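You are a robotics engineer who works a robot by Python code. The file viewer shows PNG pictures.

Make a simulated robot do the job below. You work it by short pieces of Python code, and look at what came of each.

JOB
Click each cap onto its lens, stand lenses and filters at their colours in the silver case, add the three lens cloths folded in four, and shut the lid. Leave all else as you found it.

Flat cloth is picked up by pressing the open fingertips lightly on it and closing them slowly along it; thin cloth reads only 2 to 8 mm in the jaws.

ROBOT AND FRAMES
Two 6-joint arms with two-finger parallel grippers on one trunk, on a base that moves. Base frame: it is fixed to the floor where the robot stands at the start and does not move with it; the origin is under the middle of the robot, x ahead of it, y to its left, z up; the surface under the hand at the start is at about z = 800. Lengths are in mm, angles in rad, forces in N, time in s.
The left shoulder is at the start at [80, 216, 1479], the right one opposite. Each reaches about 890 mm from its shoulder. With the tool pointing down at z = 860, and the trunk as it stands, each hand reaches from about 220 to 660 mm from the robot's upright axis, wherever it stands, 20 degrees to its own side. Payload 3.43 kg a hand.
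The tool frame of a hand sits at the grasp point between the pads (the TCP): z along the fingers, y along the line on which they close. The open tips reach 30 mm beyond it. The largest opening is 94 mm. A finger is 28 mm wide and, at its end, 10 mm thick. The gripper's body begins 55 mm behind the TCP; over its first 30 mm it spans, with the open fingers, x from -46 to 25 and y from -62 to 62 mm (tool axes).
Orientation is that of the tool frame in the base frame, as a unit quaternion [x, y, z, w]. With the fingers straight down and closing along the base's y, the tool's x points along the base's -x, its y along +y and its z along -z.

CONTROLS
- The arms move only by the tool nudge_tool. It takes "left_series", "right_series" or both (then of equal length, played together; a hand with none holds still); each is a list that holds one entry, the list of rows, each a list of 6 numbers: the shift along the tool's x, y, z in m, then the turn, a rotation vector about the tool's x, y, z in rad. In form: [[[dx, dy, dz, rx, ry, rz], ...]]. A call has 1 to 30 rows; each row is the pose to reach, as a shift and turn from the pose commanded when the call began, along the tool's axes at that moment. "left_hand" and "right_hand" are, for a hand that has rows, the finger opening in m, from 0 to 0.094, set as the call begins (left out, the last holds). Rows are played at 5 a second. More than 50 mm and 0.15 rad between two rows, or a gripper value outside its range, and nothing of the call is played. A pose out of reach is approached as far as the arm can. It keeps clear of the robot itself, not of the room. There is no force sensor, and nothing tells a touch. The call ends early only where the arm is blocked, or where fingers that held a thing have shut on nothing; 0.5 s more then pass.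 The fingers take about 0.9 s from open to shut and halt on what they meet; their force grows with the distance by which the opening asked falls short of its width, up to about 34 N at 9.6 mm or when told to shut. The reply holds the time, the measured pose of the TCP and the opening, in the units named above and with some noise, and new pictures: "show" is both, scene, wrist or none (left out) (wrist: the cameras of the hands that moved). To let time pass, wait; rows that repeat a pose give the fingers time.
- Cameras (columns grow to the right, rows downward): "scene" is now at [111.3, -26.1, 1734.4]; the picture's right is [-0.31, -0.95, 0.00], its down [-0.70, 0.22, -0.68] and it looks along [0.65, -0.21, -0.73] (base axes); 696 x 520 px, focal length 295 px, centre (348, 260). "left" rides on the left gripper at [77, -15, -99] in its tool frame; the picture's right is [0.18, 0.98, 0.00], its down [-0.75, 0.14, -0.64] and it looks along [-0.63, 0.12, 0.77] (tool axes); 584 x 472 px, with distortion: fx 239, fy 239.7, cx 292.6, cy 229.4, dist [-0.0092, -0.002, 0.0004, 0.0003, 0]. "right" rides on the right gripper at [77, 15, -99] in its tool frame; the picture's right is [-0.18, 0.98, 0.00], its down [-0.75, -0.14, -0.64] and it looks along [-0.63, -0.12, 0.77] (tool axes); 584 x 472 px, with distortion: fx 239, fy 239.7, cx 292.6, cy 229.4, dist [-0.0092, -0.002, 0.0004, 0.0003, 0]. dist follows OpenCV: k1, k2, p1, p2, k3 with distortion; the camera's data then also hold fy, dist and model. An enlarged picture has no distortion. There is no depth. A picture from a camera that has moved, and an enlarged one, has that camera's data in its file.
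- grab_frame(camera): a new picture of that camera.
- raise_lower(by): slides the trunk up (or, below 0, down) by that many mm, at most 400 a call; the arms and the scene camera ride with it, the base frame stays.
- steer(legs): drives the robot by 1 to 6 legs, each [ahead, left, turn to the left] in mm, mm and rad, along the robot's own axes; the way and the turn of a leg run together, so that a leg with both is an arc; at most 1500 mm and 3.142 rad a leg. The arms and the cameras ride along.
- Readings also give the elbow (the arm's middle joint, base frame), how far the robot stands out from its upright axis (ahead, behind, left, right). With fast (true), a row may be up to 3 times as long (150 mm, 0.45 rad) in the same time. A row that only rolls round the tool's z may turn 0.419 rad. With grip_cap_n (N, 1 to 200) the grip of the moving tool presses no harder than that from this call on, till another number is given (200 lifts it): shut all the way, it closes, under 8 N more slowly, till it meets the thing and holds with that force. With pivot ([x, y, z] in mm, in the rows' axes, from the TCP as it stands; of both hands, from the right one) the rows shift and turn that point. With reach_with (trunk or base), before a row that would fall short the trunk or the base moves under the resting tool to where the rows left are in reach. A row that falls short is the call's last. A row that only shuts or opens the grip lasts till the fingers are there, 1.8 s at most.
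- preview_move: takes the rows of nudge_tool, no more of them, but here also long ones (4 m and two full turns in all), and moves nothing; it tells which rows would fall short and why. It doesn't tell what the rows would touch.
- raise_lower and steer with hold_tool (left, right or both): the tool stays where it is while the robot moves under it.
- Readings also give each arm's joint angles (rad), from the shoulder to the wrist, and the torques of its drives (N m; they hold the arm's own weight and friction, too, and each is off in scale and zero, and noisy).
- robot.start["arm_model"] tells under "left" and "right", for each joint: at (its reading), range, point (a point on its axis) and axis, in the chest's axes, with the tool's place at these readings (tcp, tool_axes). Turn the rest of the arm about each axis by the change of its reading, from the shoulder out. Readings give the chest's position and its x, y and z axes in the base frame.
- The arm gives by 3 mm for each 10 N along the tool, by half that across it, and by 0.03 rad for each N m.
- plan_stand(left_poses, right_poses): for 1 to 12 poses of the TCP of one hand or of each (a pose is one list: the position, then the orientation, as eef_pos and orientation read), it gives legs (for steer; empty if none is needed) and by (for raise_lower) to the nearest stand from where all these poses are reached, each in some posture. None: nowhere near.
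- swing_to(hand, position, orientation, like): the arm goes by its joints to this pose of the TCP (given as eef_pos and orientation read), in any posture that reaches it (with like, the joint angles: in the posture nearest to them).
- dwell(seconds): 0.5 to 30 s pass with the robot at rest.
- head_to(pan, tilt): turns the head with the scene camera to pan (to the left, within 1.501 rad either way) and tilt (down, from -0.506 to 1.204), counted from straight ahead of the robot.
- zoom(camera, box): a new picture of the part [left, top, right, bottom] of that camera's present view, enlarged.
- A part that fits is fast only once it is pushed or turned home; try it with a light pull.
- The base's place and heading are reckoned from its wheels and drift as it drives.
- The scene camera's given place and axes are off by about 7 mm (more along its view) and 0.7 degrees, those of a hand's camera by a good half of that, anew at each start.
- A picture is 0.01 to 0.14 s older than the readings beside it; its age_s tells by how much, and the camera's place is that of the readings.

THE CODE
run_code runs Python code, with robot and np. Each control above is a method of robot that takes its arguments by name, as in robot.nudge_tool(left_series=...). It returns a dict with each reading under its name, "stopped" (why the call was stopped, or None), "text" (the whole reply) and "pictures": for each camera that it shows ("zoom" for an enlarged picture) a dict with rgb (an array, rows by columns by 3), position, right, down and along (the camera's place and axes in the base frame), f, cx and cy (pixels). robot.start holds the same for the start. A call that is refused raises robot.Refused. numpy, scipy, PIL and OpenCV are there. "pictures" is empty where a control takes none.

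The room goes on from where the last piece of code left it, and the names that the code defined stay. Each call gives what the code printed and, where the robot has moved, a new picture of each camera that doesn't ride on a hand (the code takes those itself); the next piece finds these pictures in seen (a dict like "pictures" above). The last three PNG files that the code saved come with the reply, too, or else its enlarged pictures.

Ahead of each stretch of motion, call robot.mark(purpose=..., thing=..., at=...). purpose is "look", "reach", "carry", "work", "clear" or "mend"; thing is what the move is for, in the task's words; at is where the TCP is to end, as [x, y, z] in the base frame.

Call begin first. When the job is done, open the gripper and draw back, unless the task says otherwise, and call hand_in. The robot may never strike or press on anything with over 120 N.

Request:
begin()

```text
The code runs in /workdir/runs/start0.
clock: 0.0
left_eef_pos: [522.8, 23.3, 1024.2]
left_orientation: [0.0, 1.0, 0.0, -0.001]
left_gripper_width: 94.0
left_joint angles: [-0.41, 0.389, 0.0, 1.525, 0.0, -1.916, 0.41]
left_joint torques: [0.02, 15.22, -0.24, 6.58, 0.19, -0.07, 0.0]
left_elbow: [237.0, 147.0, 1157.0]
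right_eef_pos: [460.7, -406.3, 1024.9]
right_orientation: [0.0, 1.0, -0.001, 0.0]
right_gripper_width: 94.0
right_joint angles: [0.464, 0.234, 0.0, 1.756, -0.002, -1.988, -0.464]
right_joint torques: [-0.53, 13.14, -0.9, 7.68, 0.08, -0.04, -0.18]
right_elbow: [187.0, -269.0, 1135.0]
trunk travel left (down, up): [-810.0, 30.0]
robot x, y, heading: [1.8, -1.5, 0.002]
stands out: [570.0, 330.0, 310.0, 470.0]
chest position: [0.3, -0.1, 1478.5]
chest axes: [[1.0, 0.0, -0.0002], [0.0, 1.0, 0.0001], [0.0002, -0.0001, 1.0]]
head pan, tilt: [-0.311, 0.826]
at 0 s; pictures: scene
```

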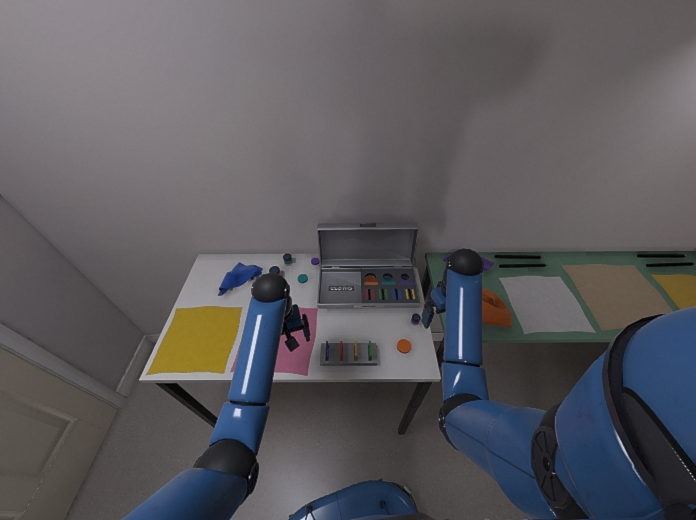

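```python
import json
from PIL import Image
print({k:v for k,v in robot.start.items() if k not in ('pictures','text')})
p=robot.start['pictures']['scene']; print({k:v for k,v in p.items() if k!='rgb'})
def sv(p,name,scale=1):
    im=Image.fromarray(p['rgb'])
    if scale!=1: im=im.resize((int(im.width*scale),int(im.height*scale)),Image.LANCZOS)
    im.save(name)
z1=robot.zoom(camera='scene',box=[130,210,450,400])['pictures']['zoom']; sv(z1,'z1.png'); print(z1['rgb'].shape,{k:v for k,v in z1.items() if k!='rgb'})
l=robot.grab_frame(camera='left')['pictures']['left']; sv(l,'l.png',1.5)
r=robot.grab_frame(camera='right')['pictures']['right']; sv(r,'r.png',1.5)
print({k:v for k,v in l.items() if k!='rgb'})
```

```text
{'stopped': None, 'clock': 0.0, 'left_eef_pos': [522.8, 23.3, 1024.2], 'left_orientation': [0.0, 1.0, 0.0, -0.001], 'left_gripper_width': 94.0, 'left_joint angles': [-0.41, 0.389, 0.0, 1.525, 0.0, -1.916, 0.41], 'left_joint torques': [0.02, 15.22, -0.24, 6.58, 0.19, -0.07, 0.0], 'left_elbow': [237.0, 147.0, 1157.0], 'right_eef_pos': [460.7, -406.3, 1024.9], 'right_orientation': [0.0, 1.0, -0.001, 0.0], 'right_gripper_width': 94.0, 'right_joint angles': [0.464, 0.234, 0.0, 1.756, -0.002, -1.988, -0.464], 'right_joint torques': [-0.53, 13.14, -0.9, 7.68, 0.08, -0.04, -0.18], 'right_elbow': [187.0, -269.0, 1135.0], 'trunk travel left (down, up)': [-810.0, 30.0], 'robot x, y, heading': [1.8, -1.5, 0.002], 'stands out': [570.0, 330.0, 310.0, 470.0], 'chest position': [0.3, -0.1, 1478.5], 'chest axes': [[1.0, 0.0, -0.0002], [0.0, 1.0, 0.0001], [0.0002, -0.0001, 1.0]], 'head pan, tilt': [-0.311, 0.826], 'arm_model': {'left': {'at': [-0.40963, 0.38851, 0.0, 1.52612, 0.00035, -1.91707, 0.41015], 'range': [[-1.8675, 1.8675], [-1.15192, 2.16421], [0.0, 0.0], [0.03491, 2.56563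], [-2.86234, 2.86234], [-2.00713, 2.00713], [-3.00197, 3.00197]], 'point': [[79.7, 215.8, 102.1], [79.7, 215.7, 0.2], [117.5, 199.3, -100.4], [237.1, 147.4, -321.2], [336.3, 104.3, -321.7], [522.8, 23.3, -248.9], [522.6, 23.4, -318.9]], 'axis': [[-0.0002, 0.0001, 1.0], [-0.3983, -0.9172, 0.0], [0.0, 0.0, 0.0], [-0.3983, -0.9172, 0.0], [-0.8635, 0.375, -0.3372], [-0.3984, -0.9172, 0.0004], [0.0022, -0.0006, 1.0]], 'slides': [False, False, False, False, False, False, False], 'tcp': [522.3, 23.4, -453.9], 'tool_axes': [[-1.0, -0.0004, 0.0022], [-0.0004, 1.0, 0.0006], [-0.0022, 0.0006, -1.0]]}, 'right': {'at': [0.46373, 0.23405, 0.0, 1.75615, -0.0014, -1.98828, -0.46373], 'range': [[-1.8675, 1.8675], [-1.15192, 2.16421], [0.0, 0.0], [0.03491, 2.56563], [-2.86234, 2.86234], [-2.00713, 2.00713], [-3.00197, 3.00197]], 'point': [[79.7, -215.5, 102.1], [79.7, -215.5, 0.2], [102.2, -226.8, -105.5], [187.1, -269.2, -343.7], [283.6, -317.5, -336.1], [460.0, -405.7, -248.1], [460.1, -405.8, -318.1]], 'axis': [[0.0002, -0.0001, -1.0], [-0.4473, -0.8944, 0.0], [0.0, 0.0, 0.0], [-0.4473, -0.8944, 0.0], [0.8168, -0.4085, 0.4074], [-0.4478, -0.8941, 0.0012], [0.0013, -0.002, -1.0]], 'slides': [False, False, False, False, False, False, False], 'tcp': [460.2, -406.1, -453.1], 'tool_axes': [[-1.0, 0.0006, -0.0013], [0.0006, 1.0, -0.002], [0.0013, -0.002, -1.0]]}}}
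{'position': array([ 111.3,  -26.1, 1734.4]), 'right': array([-0.3051, -0.9523,  0.    ]), 'down': array([-0.6998,  0.2242, -0.6782]), 'along': array([ 0.6459, -0.2069, -0.7348]), 'f': 295.0, 'cx': 348.0, 'cy': 260.0, 'age_s': 0.047}
(520, 696, 3) {'position': array([ 111.3,  -26.1, 1734.4]), 'right': array([-0.3051, -0.9523,  0.    ]), 'down': array([-0.6998,  0.2242, -0.6782]), 'along': array([ 0.6459, -0.2069, -0.7348]), 'f': 641.6, 'cx': 474.1, 'cy': 162.1, 'age_s': 0.047}
{'position': array([ 446. ,    7.3, 1123.6]), 'right': array([-1.842e-01,  9.829e-01,  4.000e-04]), 'down': array([0.756 , 0.1414, 0.639 ]), 'along': array([ 0.6281,  0.118 , -0.7692]), 'f': 239.0, 'cx': 292.6, 'cy': 229.4, 'fy': 239.7, 'dist': array([-0.0092, -0.002 ,  0.0004,  0.0003,  0.    ]), 'model': 'radial', 'age_s': 0.044}
at 0 s; pictures: z1.png, l.png, r.png
```

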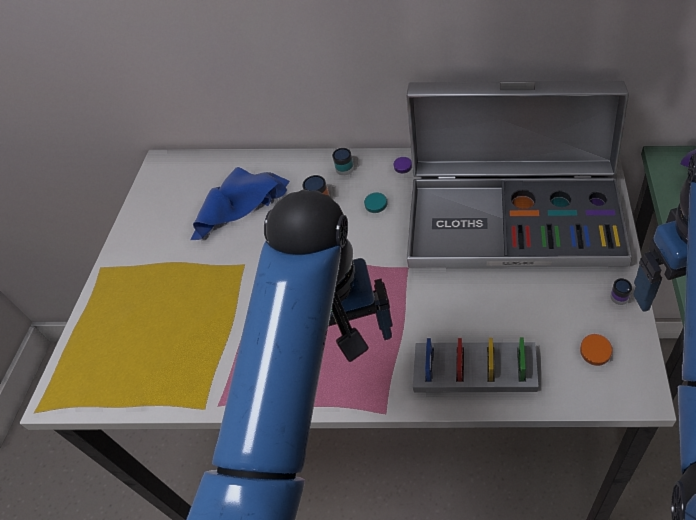

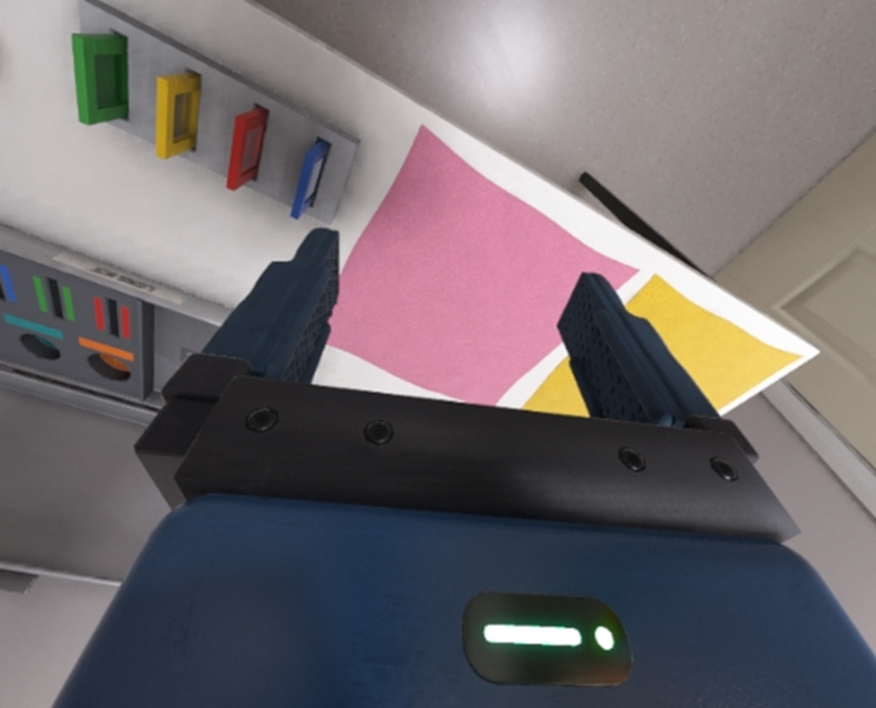

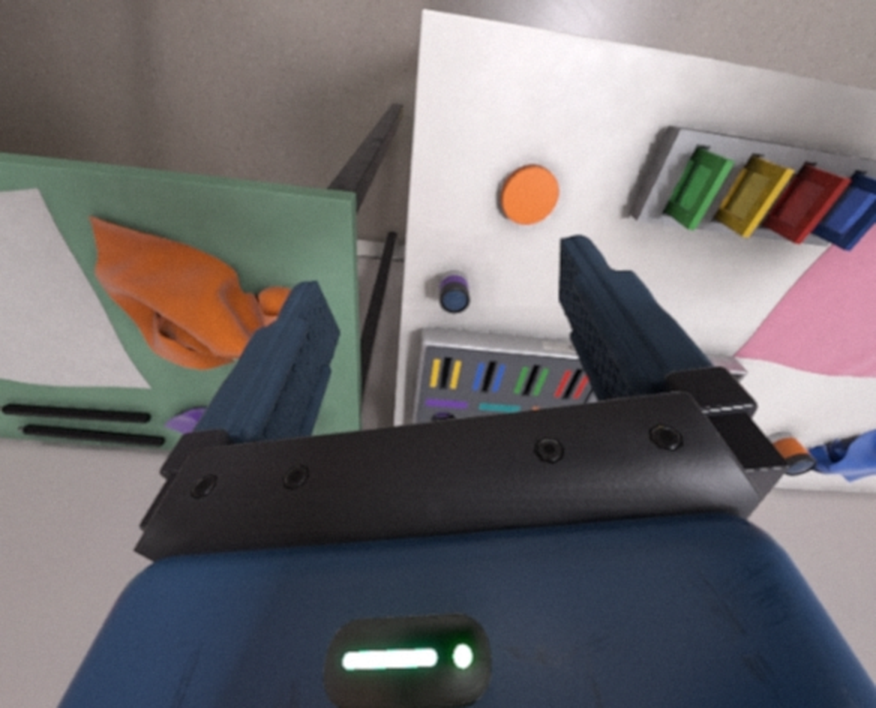

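```python
import cv2
from scipy.spatial.transform import Rotation as R
def ray(p,u,v):
    f=p['f']; fy=p.get('fy',f)
    x=(u-p['cx'])/f; y=(v-p['cy'])/fy
    if 'dist' in p and p['dist'] is not None:
        K=np.array([[f,0,p['cx']],[0,fy,p['cy']],[0,0,1.]])
        q=cv2.undistortPoints(np.array([[[u,v]]],float),K,np.array(p['dist'],float))[0,0]; x,y=q
    d=np.array(p['along'])+x*np.array(p['right'])+y*np.array(p['down'])
    return np.array(p['position'],float),d/np.linalg.norm(d)
def onz(p,u,v,z):
    o,d=ray(p,u,v); return o+d*(z-o[2])/d[2]
def proj(p,X):
    X=np.array(X,float)-np.array(p['position'])
    a=X@np.array(p['along']); x=X@np.array(p['right'])/a; y=X@np.array(p['down'])/a
    if 'dist' in p and p['dist'] is not None:
        k1,k2,p1,p2,k3=p['dist']; r2=x*x+y*y; rad=1+k1*r2+k2*r2*r2+k3*r2**3
        x,y=x*rad+2*p1*x*y+p2*(r2+2*x*x), y*rad+p1*(r2+2*y*y)+2*p2*x*y
    return np.array([p['cx']+p['f']*x,p['cy']+p.get('fy',p['f'])*y])
def tri(obs):
    A=np.zeros((3,3));b=np.zeros(3)
    rs=[ray(*o) for o in obs]
    for o,d in rs:
        M=np.eye(3)-np.outer(d,d);A+=M;b+=M@o
    X=np.linalg.solve(A,b)
    return X,[round(float(np.linalg.norm(np.cross(X-o,d))),1) for o,d in rs]
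def zoom(cam,box,name=None):
    z=robot.zoom(camera=cam,box=box)['pictures']['zoom']
    if name: sv(z,name)
    return z
np.set_printoptions(precision=1,suppress=True)
za=zoom('scene',[310,215,430,315],'a.png')
zb=zoom('scene',[210,240,330,310],'b.png')
zc=zoom('scene',[310,300,440,385],'c.png')
```

```text
at 0 s; pictures: a.png, b.png, c.png
```

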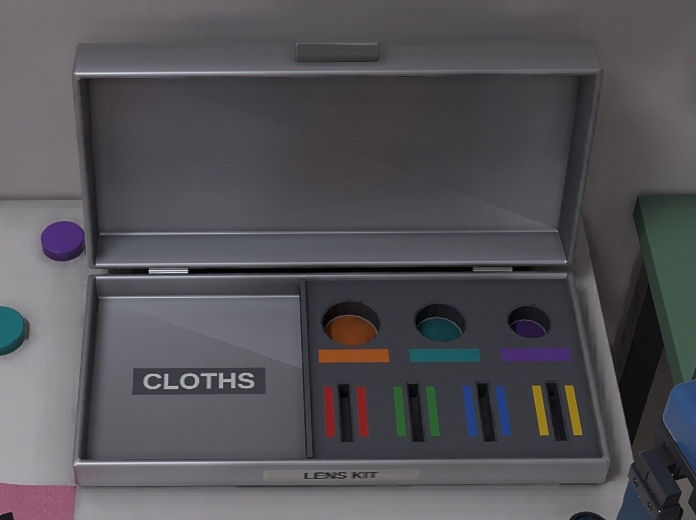

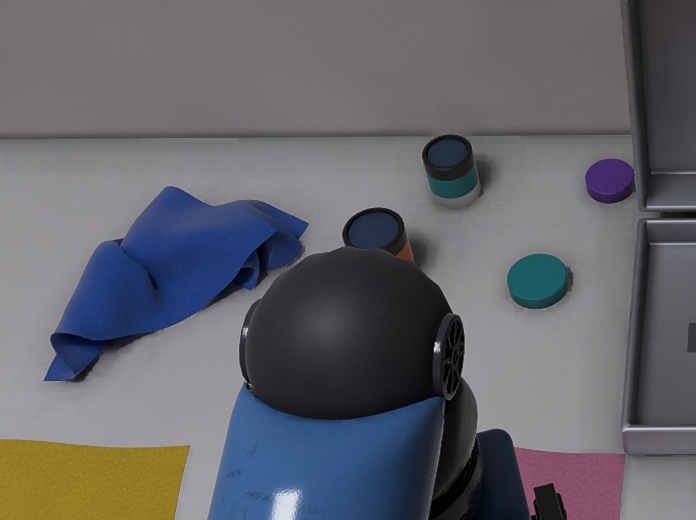

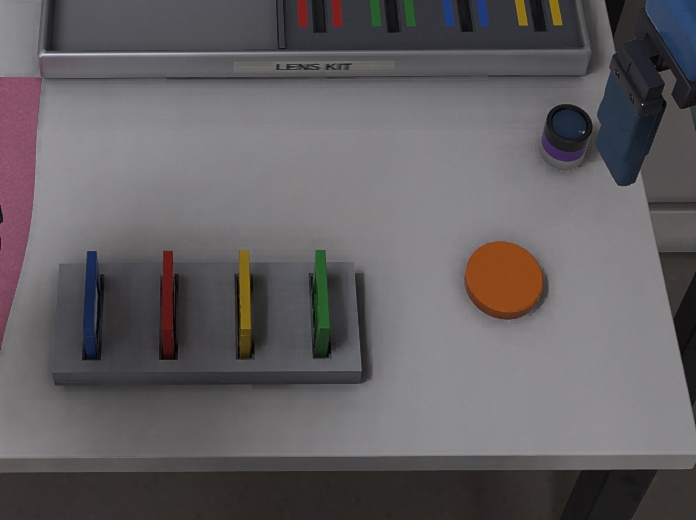

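```python
zd=zoom('scene',[420,220,696,380],'a.png')
ze=zoom('scene',[135,290,330,390],'b.png')
S=robot.grab_frame(camera='scene')['pictures']['scene']
sv(S,'c.png',2)
for n,(u,v) in dict(t_fl=(21,424),t_fr=(674,421),t_bl=(149,150),t_br=(620,147),yel1=(35,412),yel2=(205,408),yel3=(244,264),yel4=(100,267),pink1=(219,405),pink2=(386,413),pink3=(407,267),case_fl=(409,267),case_fr=(636,265),ocap=(596,351),tcap=(375,204),pcap=(402,166),plens=(620,297),tlens=(343,168),blue1=(192,239),blue2=(289,181)).items():
    print(n,onz(z1,u,v,800))
```

```text
t_fl [643.  488.5 800. ]
t_fr [ 360.  -408.9  800. ]
t_bl [1164.4  325.1  800. ]
t_br [ 882.1 -583.4  800. ]
yel1 [655.8 471.7 800. ]
yel2 [586.3 235.5 800. ]
yel3 [825.7 162.7 800. ]
yel4 [895.1 399.3 800. ]
pink1 [584.6 215.7 800. ]
pink2 [498.3 -15.3 800. ]
pink3 [ 733.8 -104.2  800. ]
case_fl [ 732.7 -107.4  800. ]
case_fr [ 617.1 -481.6  800. ]
ocap [ 493.2 -347.9  800. ]
tcap [887.7 -80.3 800. ]
pcap [ 966.  -150.7  800. ]
plens [ 568.6 -426.9  800. ]
tlens [996.2 -39.  800. ]
blue1 [908.4 247.2 800. ]
blue2 [994.4  66.1 800. ]
at 0 s; pictures: a.png, b.png, c.png
```

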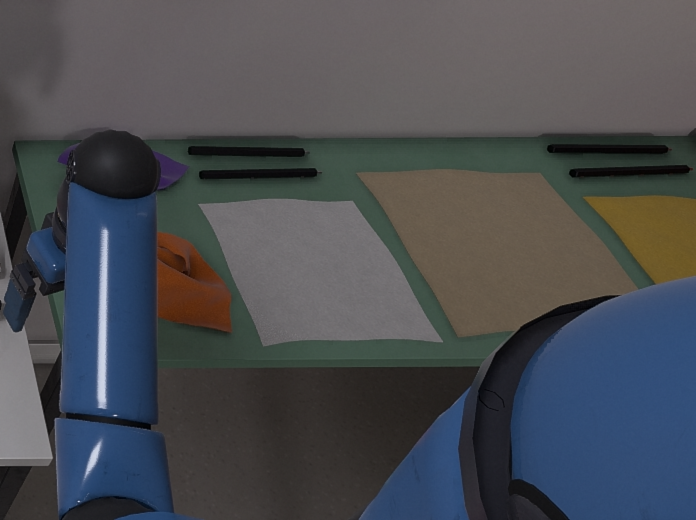

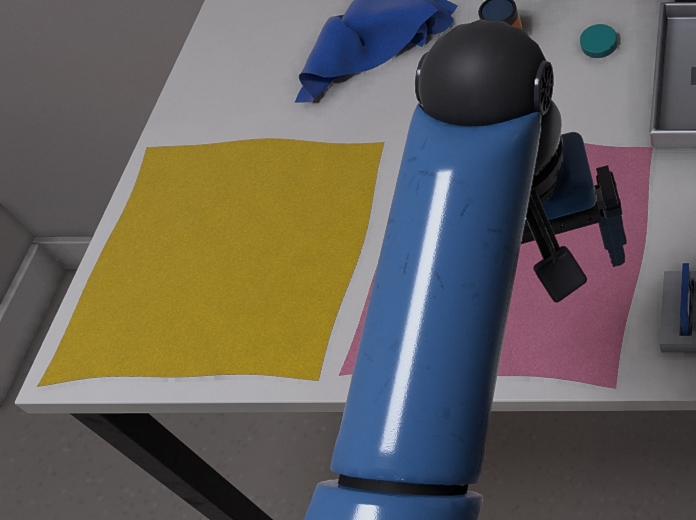

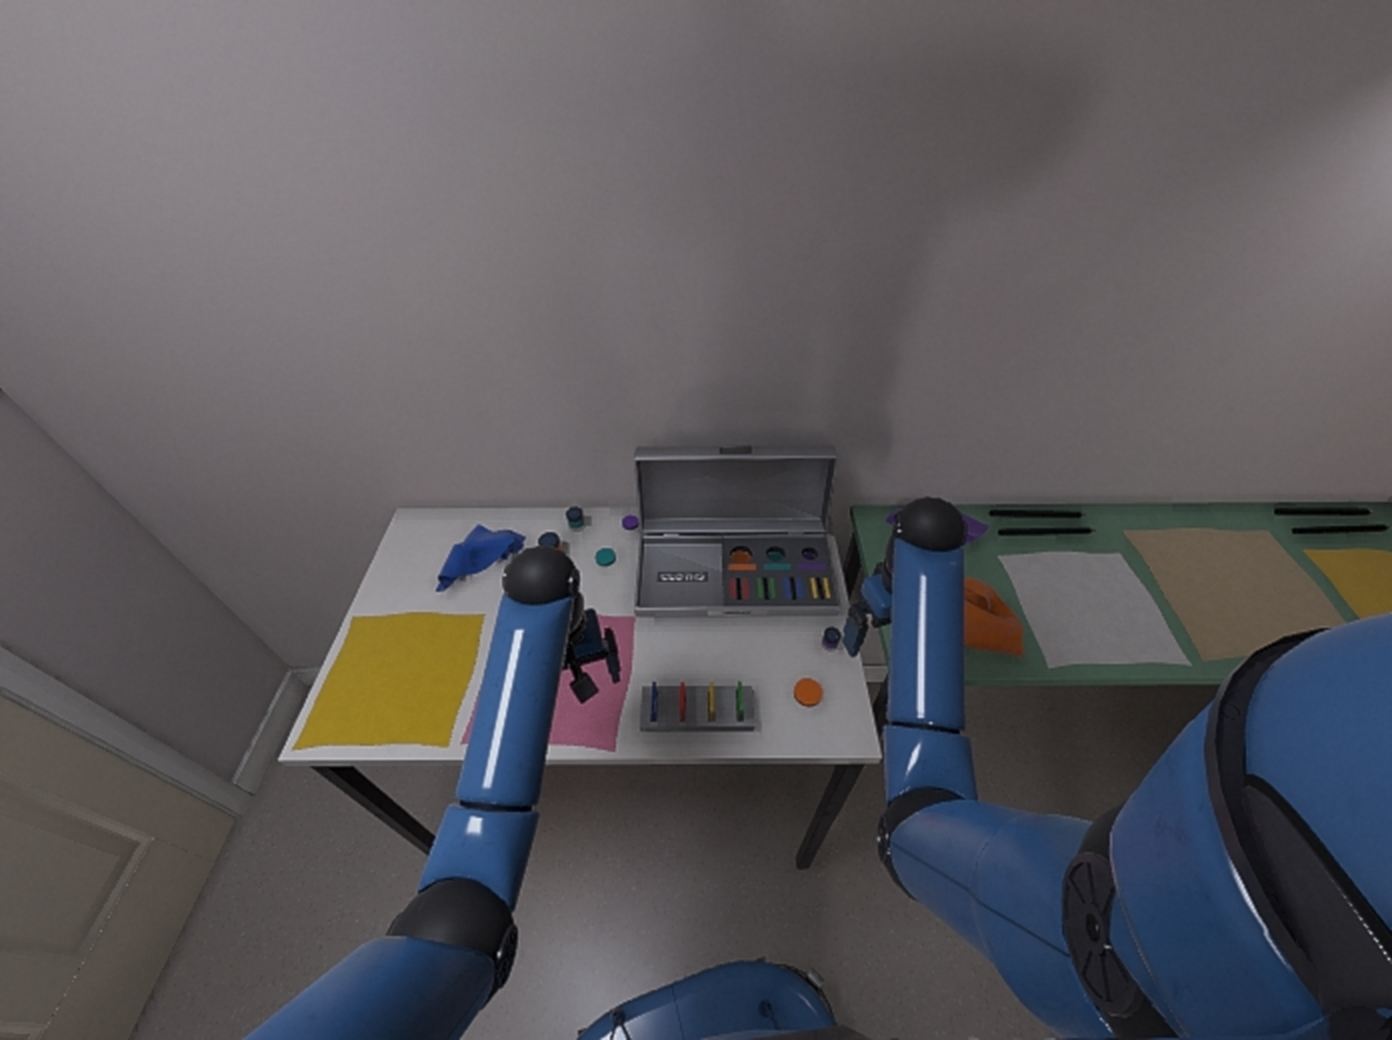

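```python
S0=S; L0=l; R0=r
zr1=zoom('right',[265,90,395,230],'a.png')
zs1=zoom('scene',[390,305,430,358],'b.png')
zl1=zoom('left',[30,0,250,160],'c.png')
for z in (zr1,zs1,zl1): print(z['rgb'].shape,z['f'],z['cx'],z['cy'])
```

```text
(475, 584, 3) 808.5 164.7 472.8
(520, 696, 3) 2894.3 -260.3 -441.5
(475, 584, 3) 609.4 692.7 627.5
at 0 s; pictures: a.png, b.png, c.png
```

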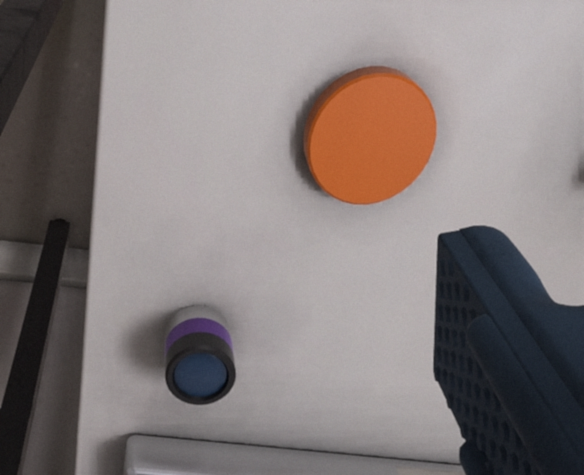

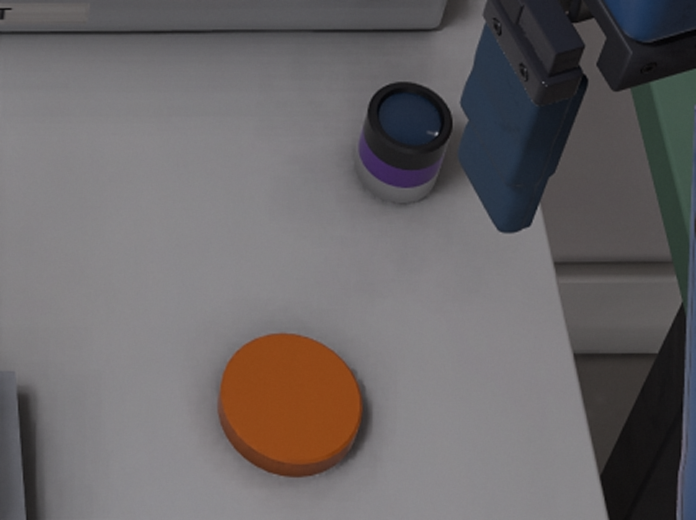

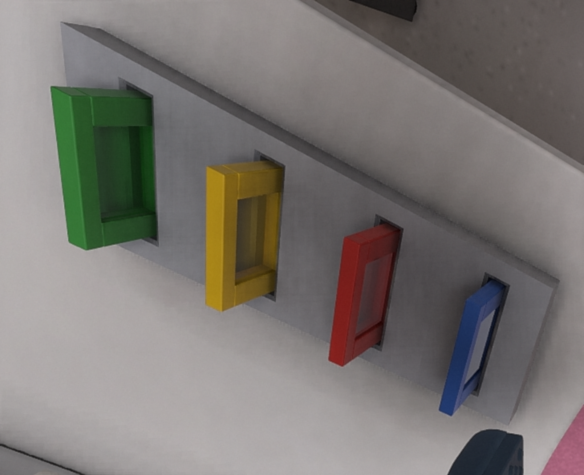

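```python
print('plens top',tri([(zr1,201,375),(zs1,409,120)]))
print('ocap top',tri([(zr1,372,137),(zs1,291,399)]))
print('green top far',tri([(zl1,78,246),(zc,321,251)]),'near',tri([(zl1,70,90),(zc,322,327)]))
print('yellow top far',tri([(zl1,214,307),(zc,244,251)]),'near',tri([(zl1,215,167),(zc,245,327)]))
print('blue top far',tri([(zl1,446,412),(zc,92,252)]),'near',tri([(zl1,473,296),(zc,90,327)]))
print('rack corner near left',tri([(zl1,558,280),(zc,53,372)]),'far left',tri([(zl1,513,422),(zc,59,264)]), 'near right',tri([(zl1,62,23),(zc,361,371)]))
print('table FR',tri([(R0,424/1.5,10/1.5),(z1,674,421)]))
print('table FL',tri([(L0,819/1.5,351/1.5),(z1,21,424)]))
print('pink NR',tri([(L0,423/1.5,124/1.5),(z1,386,413)]))
print('pink NL',tri([(L0,639/1.5,270/1.5),(z1,219,405)]))
# sizes
def dia(p,a,b,z): return np.linalg.norm(onz(p,*a,z)-onz(p,*b,z))
print('ocap d',dia(zs1,(221,399),(362,402),812), 'plens d',dia(zs1,(367,118),(452,122),845))
print('tcap',dia(zb,(507,278),(568,276),812),'pcap',dia(zb,(586,176),(634,176),812),'tlens',dia(zb,(422,153),(473,152),845),'olens',dia(zb,(343,232),(405,229),845))
am=robot.start['arm_model']
def fk(side,q,allp=False):
    m=am[side]; T=np.eye(4); pts=[]
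    for i in range(7):
        ax=np.array(m['axis'][i]); p=np.array(m['point'][i])
        pts.append((T@np.r_[p,1])[:3])
        if np.linalg.norm(ax)<0.5: continue
        Rm=R.from_rotvec(ax/np.linalg.norm(ax)*(q[i]-m['at'][i])).as_matrix()
        Ti=np.eye(4);Ti[:3,:3]=Rm;Ti[:3,3]=p-Rm@p
        T=T@Ti
    tcp=(T@np.r_[m['tcp'],1])[:3]; Rt=T[:3,:3]@np.array(m['tool_axes']).T
    return (tcp,Rt,pts) if allp else (tcp,Rt)
for s in ('left','right'):
    print(fk(s,[0]*7,True))
```

```text
plens top (array([ 550.8, -409.7,  868. ]), [0.1, 0.1])
ocap top (array([ 484.8, -338.5,  833.9]), [1.7, 1.7])
green top far (array([ 534.8, -238.8,  826. ]), [2.1, 2.1]) near (array([ 483.2, -218.8,  830.7]), [5.2, 5.2])
yellow top far (array([ 551.5, -193.9,  820.5]), [2.7, 2.7]) near (array([ 497.7, -174.8,  829.7]), [5.3, 5.3])
blue top far (array([ 596.4, -105.5,  787.5]), [3.2, 3.2]) near (array([529.2, -84.2, 819.4]), [8.1, 8.1])
rack corner near left (array([519.2, -53.4, 798.3]), [10.1, 10.1]) far left (array([627. , -85.6, 719.9]), [5.8, 5.8]) near right (array([ 465.5, -239.5,  795. ]), [4.3, 4.3])
table FR (array([ 360.8, -401.6,  810.3]), [4.7, 4.7])
table FL (array([625.3, 474.1, 824.7]), [3.2, 3.2])
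pink NR (array([493. ,  -5.8, 810.4]), [9.7, 9.7])
pink NL (array([559.4, 203. , 848.1]), [0.7, 0.7])
ocap d 48.07889747735158 plens d 29.93593141503402
tcap 42.22698280265302 pcap 35.158530810281334 tlens 36.3568086715597 olens 42.16813775404221
(array([  79.8,  215.6, -884.9]), array([[-1., -0.,  0.],
       [-0.,  1.,  0.],
       [-0.,  0., -1.]]), [array([ 79.7, 215.8, 102.1]), array([ 79.7, 215.7,   0.2]), array([  79.8,  215.7, -108.5]), array([ 116.8,  215.7, -362.2]), array([  79.8,  215.7, -463.9]), array([  79.8,  215.7, -679.9]), array([  79.8,  215.7, -749.9])])
(array([  79.7, -215.6, -884.8]), array([[-1.,  0.,  0.],
       [ 0.,  1., -0.],
       [-0., -0., -1.]]), [array([  79.7, -215.5,  102.1]), array([  79.7, -215.5,    0.2]), array([  79.7, -215.6, -108.5]), array([ 116.7, -215.5, -362.2]), array([  79.7, -215.6, -463.8]), array([  79.8, -215.6, -679.8]), array([  79.8, -215.6, -749.8])])
at 0 s; pictures: none, as the robot has not moved
```

```python
robot.mark(purpose='look',thing='table and room for the base',at=[523,23,1024])
o=robot.head_to(pan=0.0,tilt=1.1)
S1=o['pictures']['scene']; sv(S1,'a.png',2); print({k:v for k,v in S1.items() if k!='rgb'})
print(o['text'])
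```

```text
{'position': array([  97.2,   -0.1, 1713.5]), 'right': array([ 0., -1., -0.]), 'down': array([-0.9, -0. , -0.5]), 'along': array([ 0.5,  0. , -0.9]), 'f': 295.0, 'cx': 348.0, 'cy': 260.0, 'age_s': 0.056}
clock: 1.2
left_eef_pos: [522.7, 23.3, 1024.2]
left_orientation: [0.0, 1.0, 0.0, -0.001]
left_gripper_width: 94.0
left_joint angles: [-0.41, 0.389, 0.0, 1.525, 0.0, -1.916, 0.41]
left_joint torques: [-0.01, 15.32, -0.34, 6.57, 0.19, -0.07, 0.01]
left_elbow: [237.0, 147.0, 1157.0]
right_eef_pos: [460.6, -406.2, 1024.9]
right_orientation: [0.0, 1.0, -0.001, 0.0]
right_gripper_width: 94.0
right_joint angles: [0.464, 0.234, 0.0, 1.756, -0.002, -1.988, -0.464]
right_joint torques: [-0.66, 13.52, -0.87, 7.32, 0.06, -0.02, -0.17]
right_elbow: [187.0, -269.0, 1135.0]
trunk travel left (down, up): [-810.0, 30.0]
robot x, y, heading: [1.8, -1.5, 0.002]
stands out: [570.0, 330.0, 310.0, 470.0]
chest position: [0.2, -0.1, 1478.5]
chest axes: [[1.0, 0.0, -0.0001], [0.0, 1.0, 0.0001], [0.0001, -0.0001, 1.0]]
head pan, tilt: [0.0, 1.1]
at 1 s; pictures: scene, a.png
```

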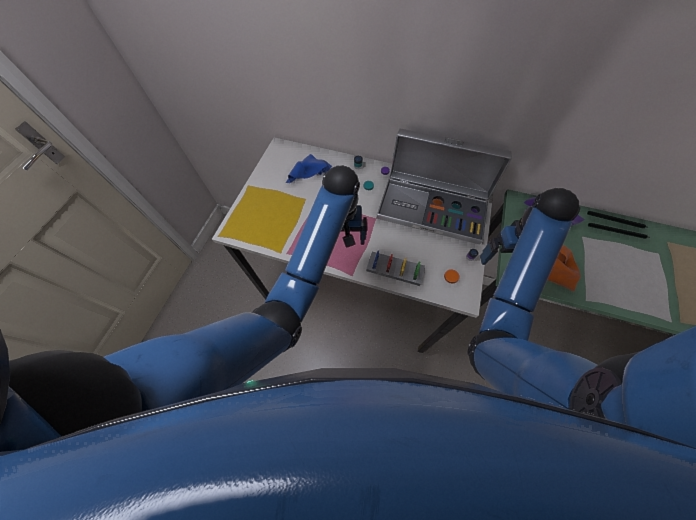

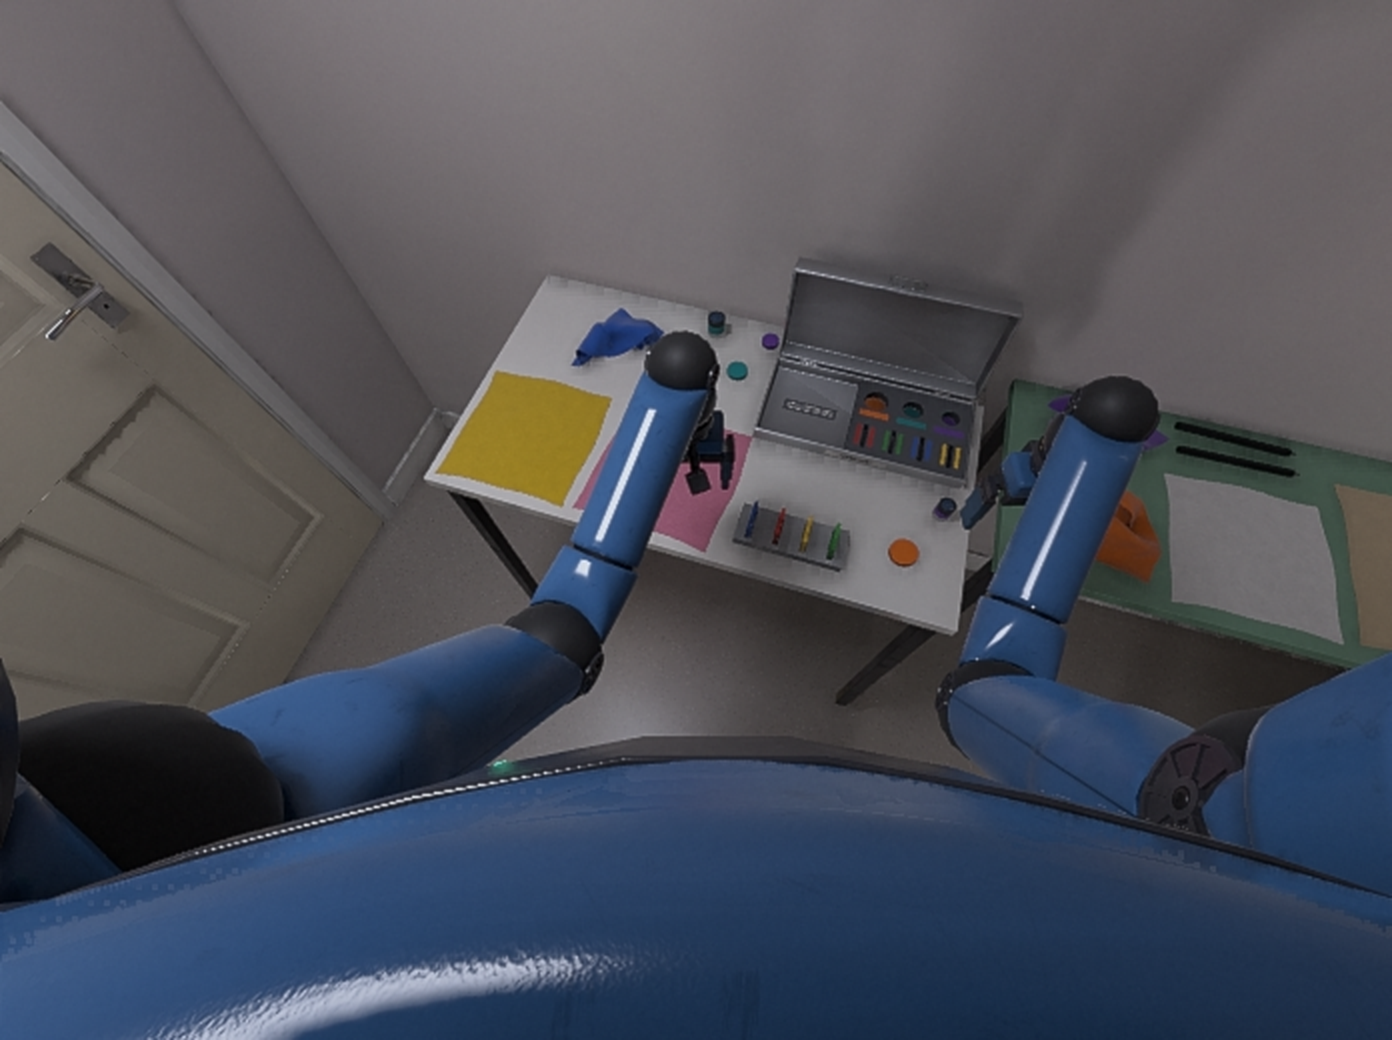

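```python
TH=-0.306
def uv(X): 
    c,s=np.cos(TH),np.sin(TH); return np.array([c*X[0]+s*X[1],-s*X[0]+c*X[1],X[2]])
for n,(u,v,z) in dict(foot_r=(841,701,0),corner=(447,425,0),wall_l=(385,522,0),wall_l2=(290,672,0),tfl=(427,477,810),tfr=(955,632,810),tbl=(548,277,810),gfl=(1085,598,790)).items():
    print(n,uv(onz(S1,u/2,v/2,z)))
print('foot r S0',uv(onz(S0,804/2,866/2,0)))
for zz in (200,300,400):
    print(zz,[onz(S0,u/2,v/2,zz)[:2] for u,v in [(580,1035),(620,1003),(700,975),(760,960),(810,970),(832,1000),(835,1025)]])
zz=zoom('scene',[280,100,520,300],'a.png')
im=Image.fromarray(S0['rgb']).crop((260,440,460,520)).resize((1200,480),Image.LANCZOS); im.save('b.png')
```

```text
foot_r [ 503.2 -269.6    0. ]
corner [1020.6 1250.4    0. ]
wall_l [ 613.9 1255.8    0. ]
wall_l2 [ 104.5 1260.2   -0. ]
tfl [469.5 652.2 810. ]
tfr [ 466.6 -278.2  810. ]
tbl [1001.1  654.3  810. ]
gfl [ 597.5 -482.7  790. ]
foot r S0 [ 491.6 -273.2    0. ]
200 [array([221.2, 177.5]), array([244.9,  92. ]), array([238.4, -75.5]), array([ 223.8, -203. ]), array([ 176.5, -295.6]), array([ 118.7, -317.1]), array([  82.2, -305.3])]
300 [array([214.1, 164.2]), array([236.2,  84.3]), array([230.1, -72.2]), array([ 216.4, -191.4]), array([ 172.3, -278. ]), array([ 118.3, -298.2]), array([  84.1, -287.1])]
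400 [array([206.9, 150.9]), array([227.5,  76.6]), array([221.8, -69. ]), array([ 209.1, -179.9]), array([ 168. , -260.5]), array([ 117.8, -279.2]), array([  86. , -268.9])]
at 1 s; pictures: a.png, b.png
```

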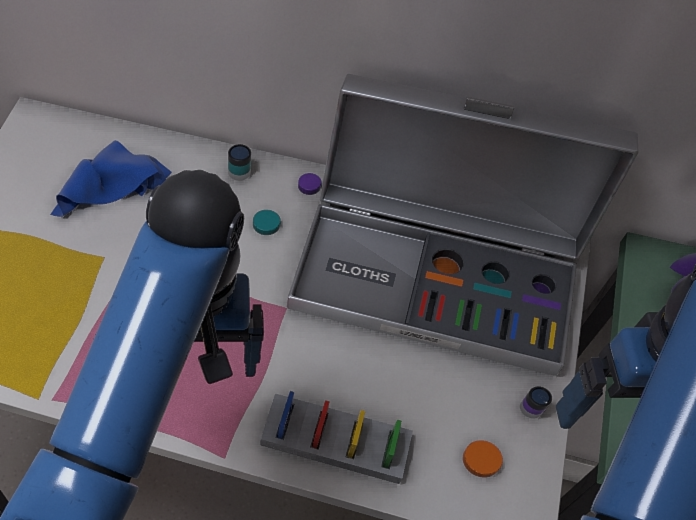

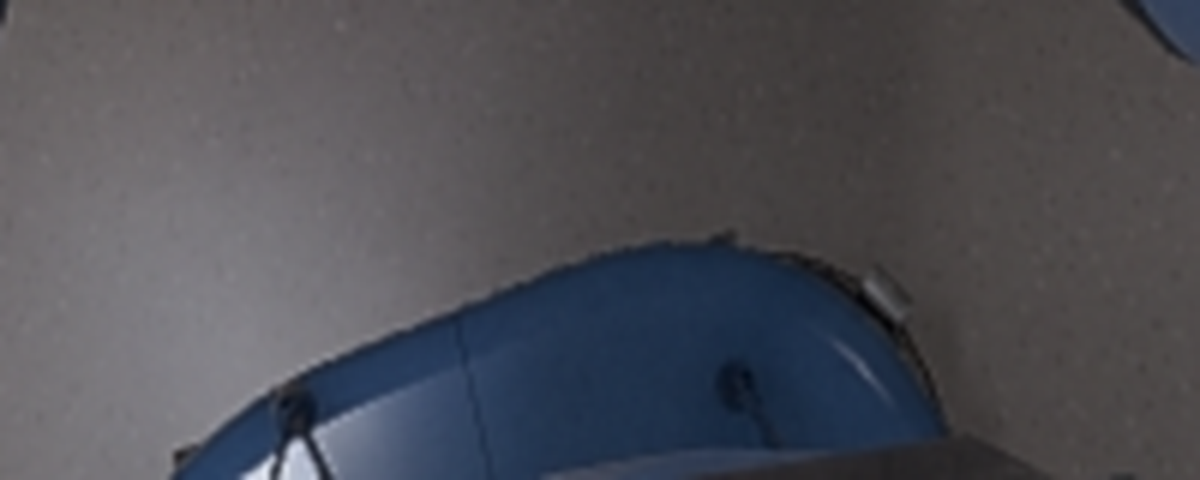

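```python
def xy(U):
    c,s=np.cos(TH),np.sin(TH); return np.array([c*U[0]-s*U[1],s*U[0]+c*U[1],U[2]])
robot.mark(purpose='reach',thing='lens caps (drive up to the table)',at=xy([803,93,1024]).tolist())
o=robot.steer(legs=[[284,30,-0.308]])
print(o['text'])
ST=o
S2=o['pictures']['scene']
L2=robot.grab_frame(camera='left')['pictures']['left']; R2=robot.grab_frame(camera='right')['pictures']['right']
sv(L2,'a.png',1.5); sv(R2,'b.png',1.5)
z2=zoom('scene',[140,130,520,400],'c.png')
print(uv([*o['robot x, y, heading'][:2],0]))
```

```text
clock: 4.6
left_eef_pos: [785.9, -148.4, 1024.8]
left_orientation: [0.156, 0.988, 0.0, -0.001]
left_gripper_width: 94.0
left_joint angles: [-0.41, 0.389, 0.0, 1.525, 0.0, -1.916, 0.41]
left_joint torques: [-0.01, 15.0, -0.17, 6.83, 0.16, 0.0, 0.0]
left_elbow: [554.0, 57.0, 1157.0]
right_eef_pos: [594.9, -538.0, 1025.4]
right_orientation: [0.156, 0.988, -0.001, 0.001]
right_gripper_width: 94.0
right_joint angles: [0.464, 0.234, 0.0, 1.756, -0.002, -1.988, -0.464]
right_joint torques: [-0.41, 12.36, -0.99, 7.73, 0.13, 0.05, -0.19]
right_elbow: [378.0, -324.0, 1135.0]
trunk travel left (down, up): [-810.0, 30.0]
robot x, y, heading: [280.5, -9.2, -0.308]
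stands out: [570.0, 400.0, 330.0, 470.0]
chest position: [281.2, -9.8, 1478.5]
chest axes: [[0.9516, -0.3075, 0.0009], [0.3075, 0.9516, 0.0001], [-0.0009, 0.0002, 1.0]]
head pan, tilt: [0.0, 1.1]
[270.2  75.7   0. ]
at 5 s; pictures: scene, a.png, b.png, c.png
```

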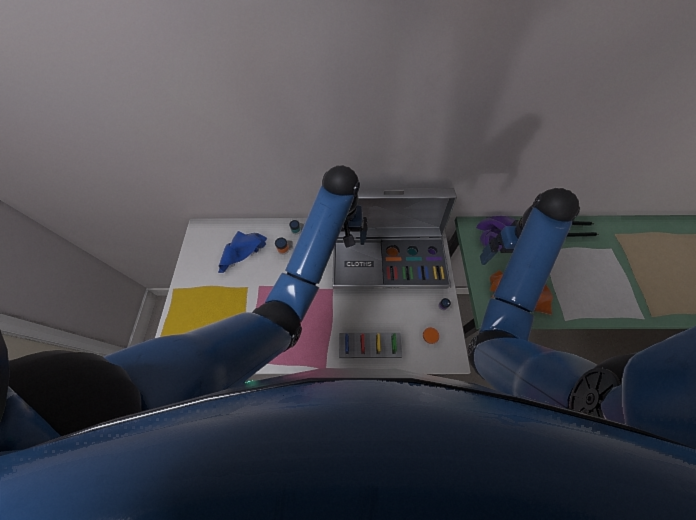

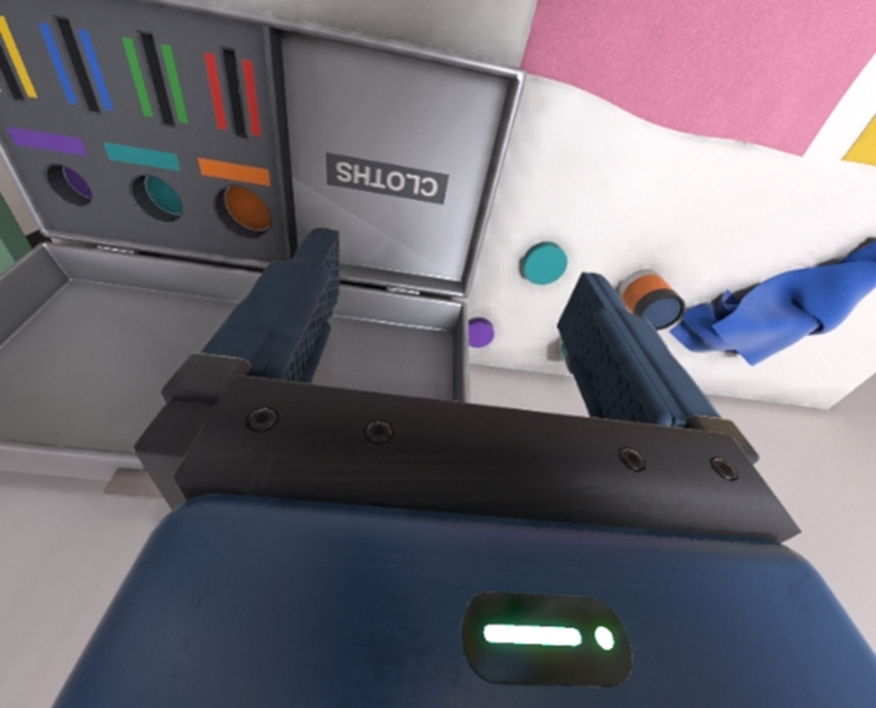

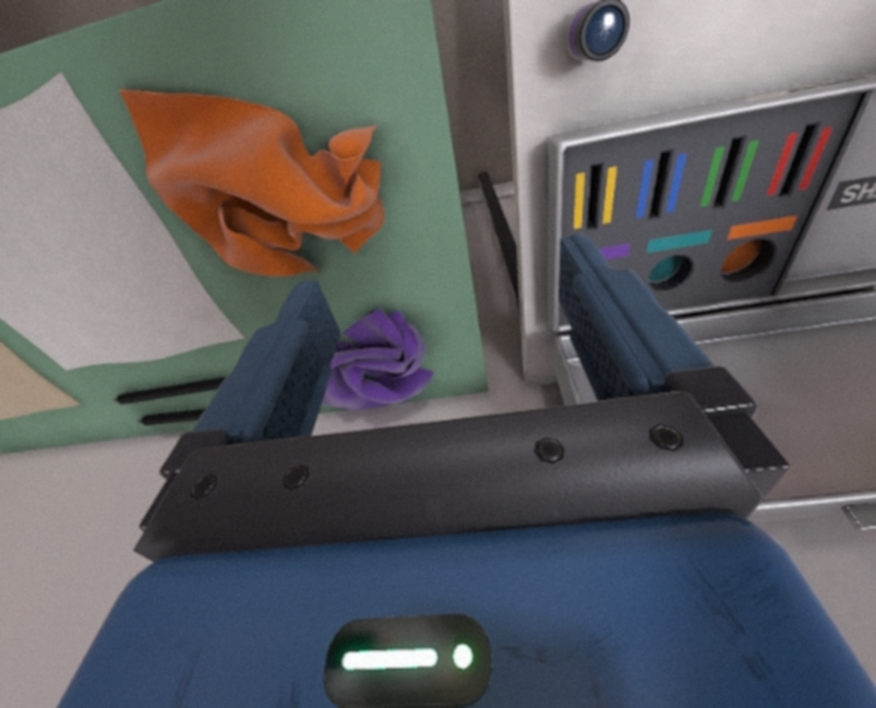

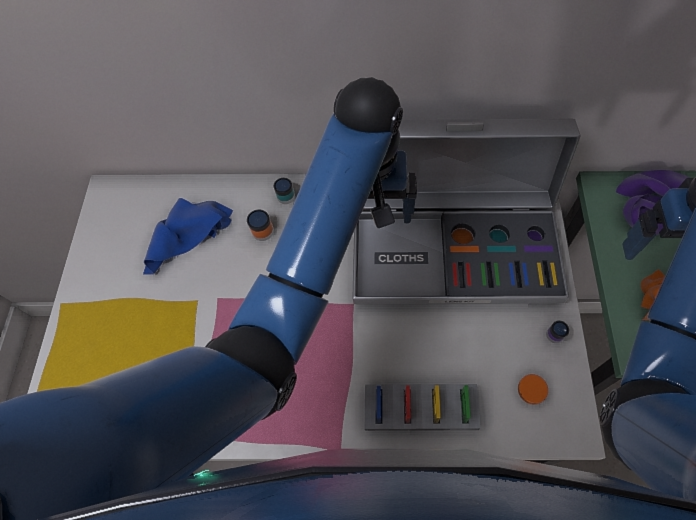

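```python
def pose(o,side):
    return np.array(o[side+'_eef_pos'],float),R.from_quat(o[side+'_orientation']).as_matrix()
def t2w(o,side,X):
    p,Rm=pose(o,side); return p+Rm@np.array(X,float)
def draw(p,pts,name,scale=1,col=(255,0,0),lines=None):
    im=p['rgb'].copy()
    if scale!=1: im=cv2.resize(im,None,fx=scale,fy=scale,interpolation=cv2.INTER_CUBIC)
    f=lambda X: tuple(int(round(v*16)) for v in ((proj(p,X)+0.5)*scale-0.5))
    for X in pts: cv2.circle(im,f(X),32,col,-1,cv2.LINE_AA,4)
    for ln in (lines or []):
        for a,b in zip(ln[:-1],ln[1:]): cv2.line(im,f(a),f(b),col,1,cv2.LINE_AA,4)
    Image.fromarray(im).save(name)
zf1=zoom('left',[110,140,270,270]); zf2=zoom('left',[345,165,505,295])
def fl(side,o,w):
    out=[]
    for s in (-1,1):
        out.append([t2w(o,side,[x,s*w/2,z]) for x,z in [(14,-30),(14,30),(-14,30),(-14,-30)]])
        out.append([t2w(o,side,[x,s*y,30]) for x,y in [(14,w/2),(14,w/2+10),(-14,w/2+10),(-14,w/2)]])
        out.append([t2w(o,side,[0,s*w/2,z]) for z in (30,0)])
    return out
draw(zf1,[],'a.png',1.5,lines=fl('left',ST,94)); draw(zf2,[],'b.png',1.5,lines=fl('left',ST,94))
zS=zoom('scene',[320,195,390,255]); draw(zS,[],'c.png',1.5,lines=fl('left',ST,94))
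```

```text
at 5 s; pictures: a.png, b.png, c.png
```

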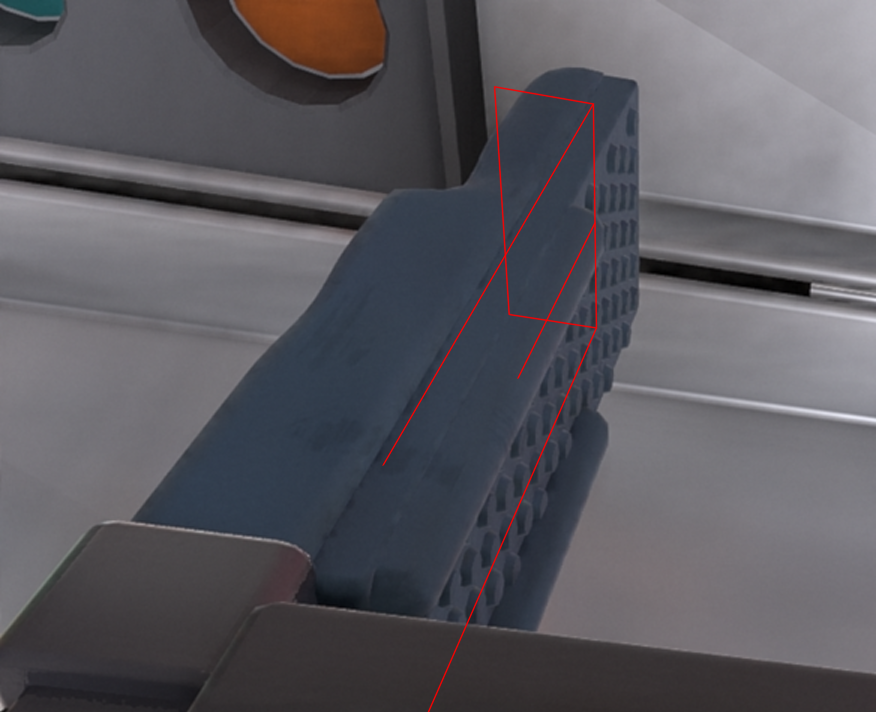

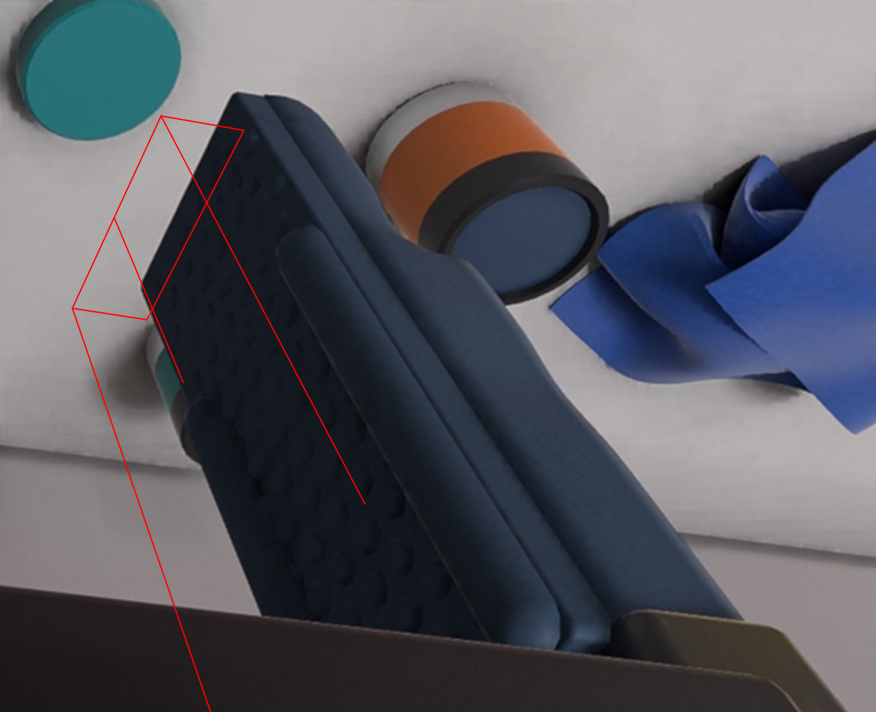

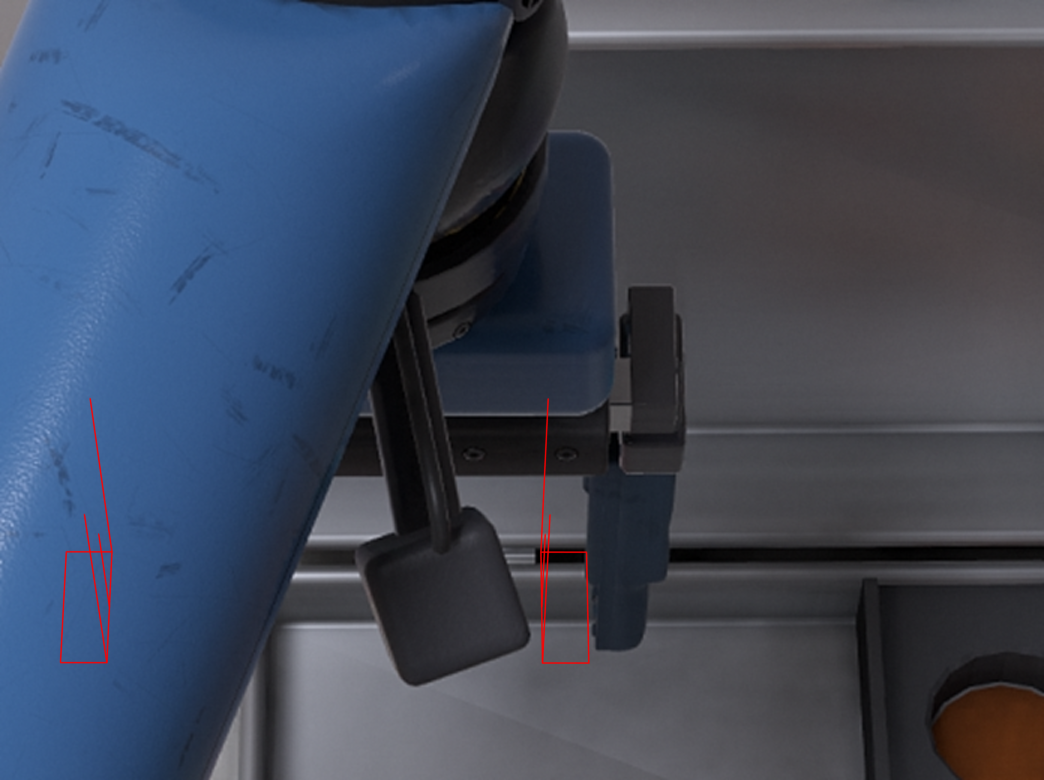

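```python
def unz(z,base,u,v):
    # pixel of a zoom -> normalized coords of that camera
    return np.array([(u-z['cx'])/z['f'],(v-z['cy'])/z.get('fy',z['f'])])
def gam(im,g=0.55): return (255*(im/255.)**g).astype(np.uint8)
def grid(im,step=50):
    im=im.copy()
    for x in range(0,im.shape[1],step):
        cv2.line(im,(x,0),(x,6),(255,255,0),1); cv2.putText(im,str(x),(x+2,16),0,0.35,(255,255,0),1)
    for y in range(0,im.shape[0],step):
        cv2.line(im,(0,y),(6,y),(255,255,0),1); cv2.putText(im,str(y),(8,y+4),0,0.35,(255,255,0),1)
    return im
ZL=[zoom('left',[170,140,270,220]),zoom('left',[340,165,440,245])]
ZR=[zoom('right',[155,170,255,250]),zoom('right',[335,140,435,220])]
Image.fromarray(np.hstack([gam(z['rgb']) for z in ZL])).save('a.png')
Image.fromarray(np.hstack([gam(z['rgb']) for z in ZR])).save('b.png')
SL=[zoom('left',[160,245,270,320]),zoom('left',[395,270,505,345])]
SR=[zoom('right',[110,280,220,355]),zoom('right',[350,260,460,335])]
Image.fromarray(np.vstack([np.hstack([gam(z['rgb']) for z in SL]),np.hstack([gam(z['rgb']) for z in SR])])).save('c.png')
for z in ZL+ZR+SL+SR: print(z['rgb'].shape,z['f'],z['cx'],z['cy'],z.get('fy'))
```

```text
(475, 584, 3) 1388.0 715.1 524.6 None
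(475, 584, 3) 1388.0 -275.5 379.5 None
(475, 584, 3) 1386.8 802.2 350.5 None
(475, 584, 3) 1386.8 -246.1 524.6 None
(475, 584, 3) 1261.7 703.2 -42.9 None
(475, 584, 3) 1244.4 -533.9 -171.2 None
(475, 584, 3) 1249.2 963.7 -224.7 None
(475, 584, 3) 1256.9 -302.0 -121.5 None
at 5 s; pictures: a.png, b.png, c.png
```

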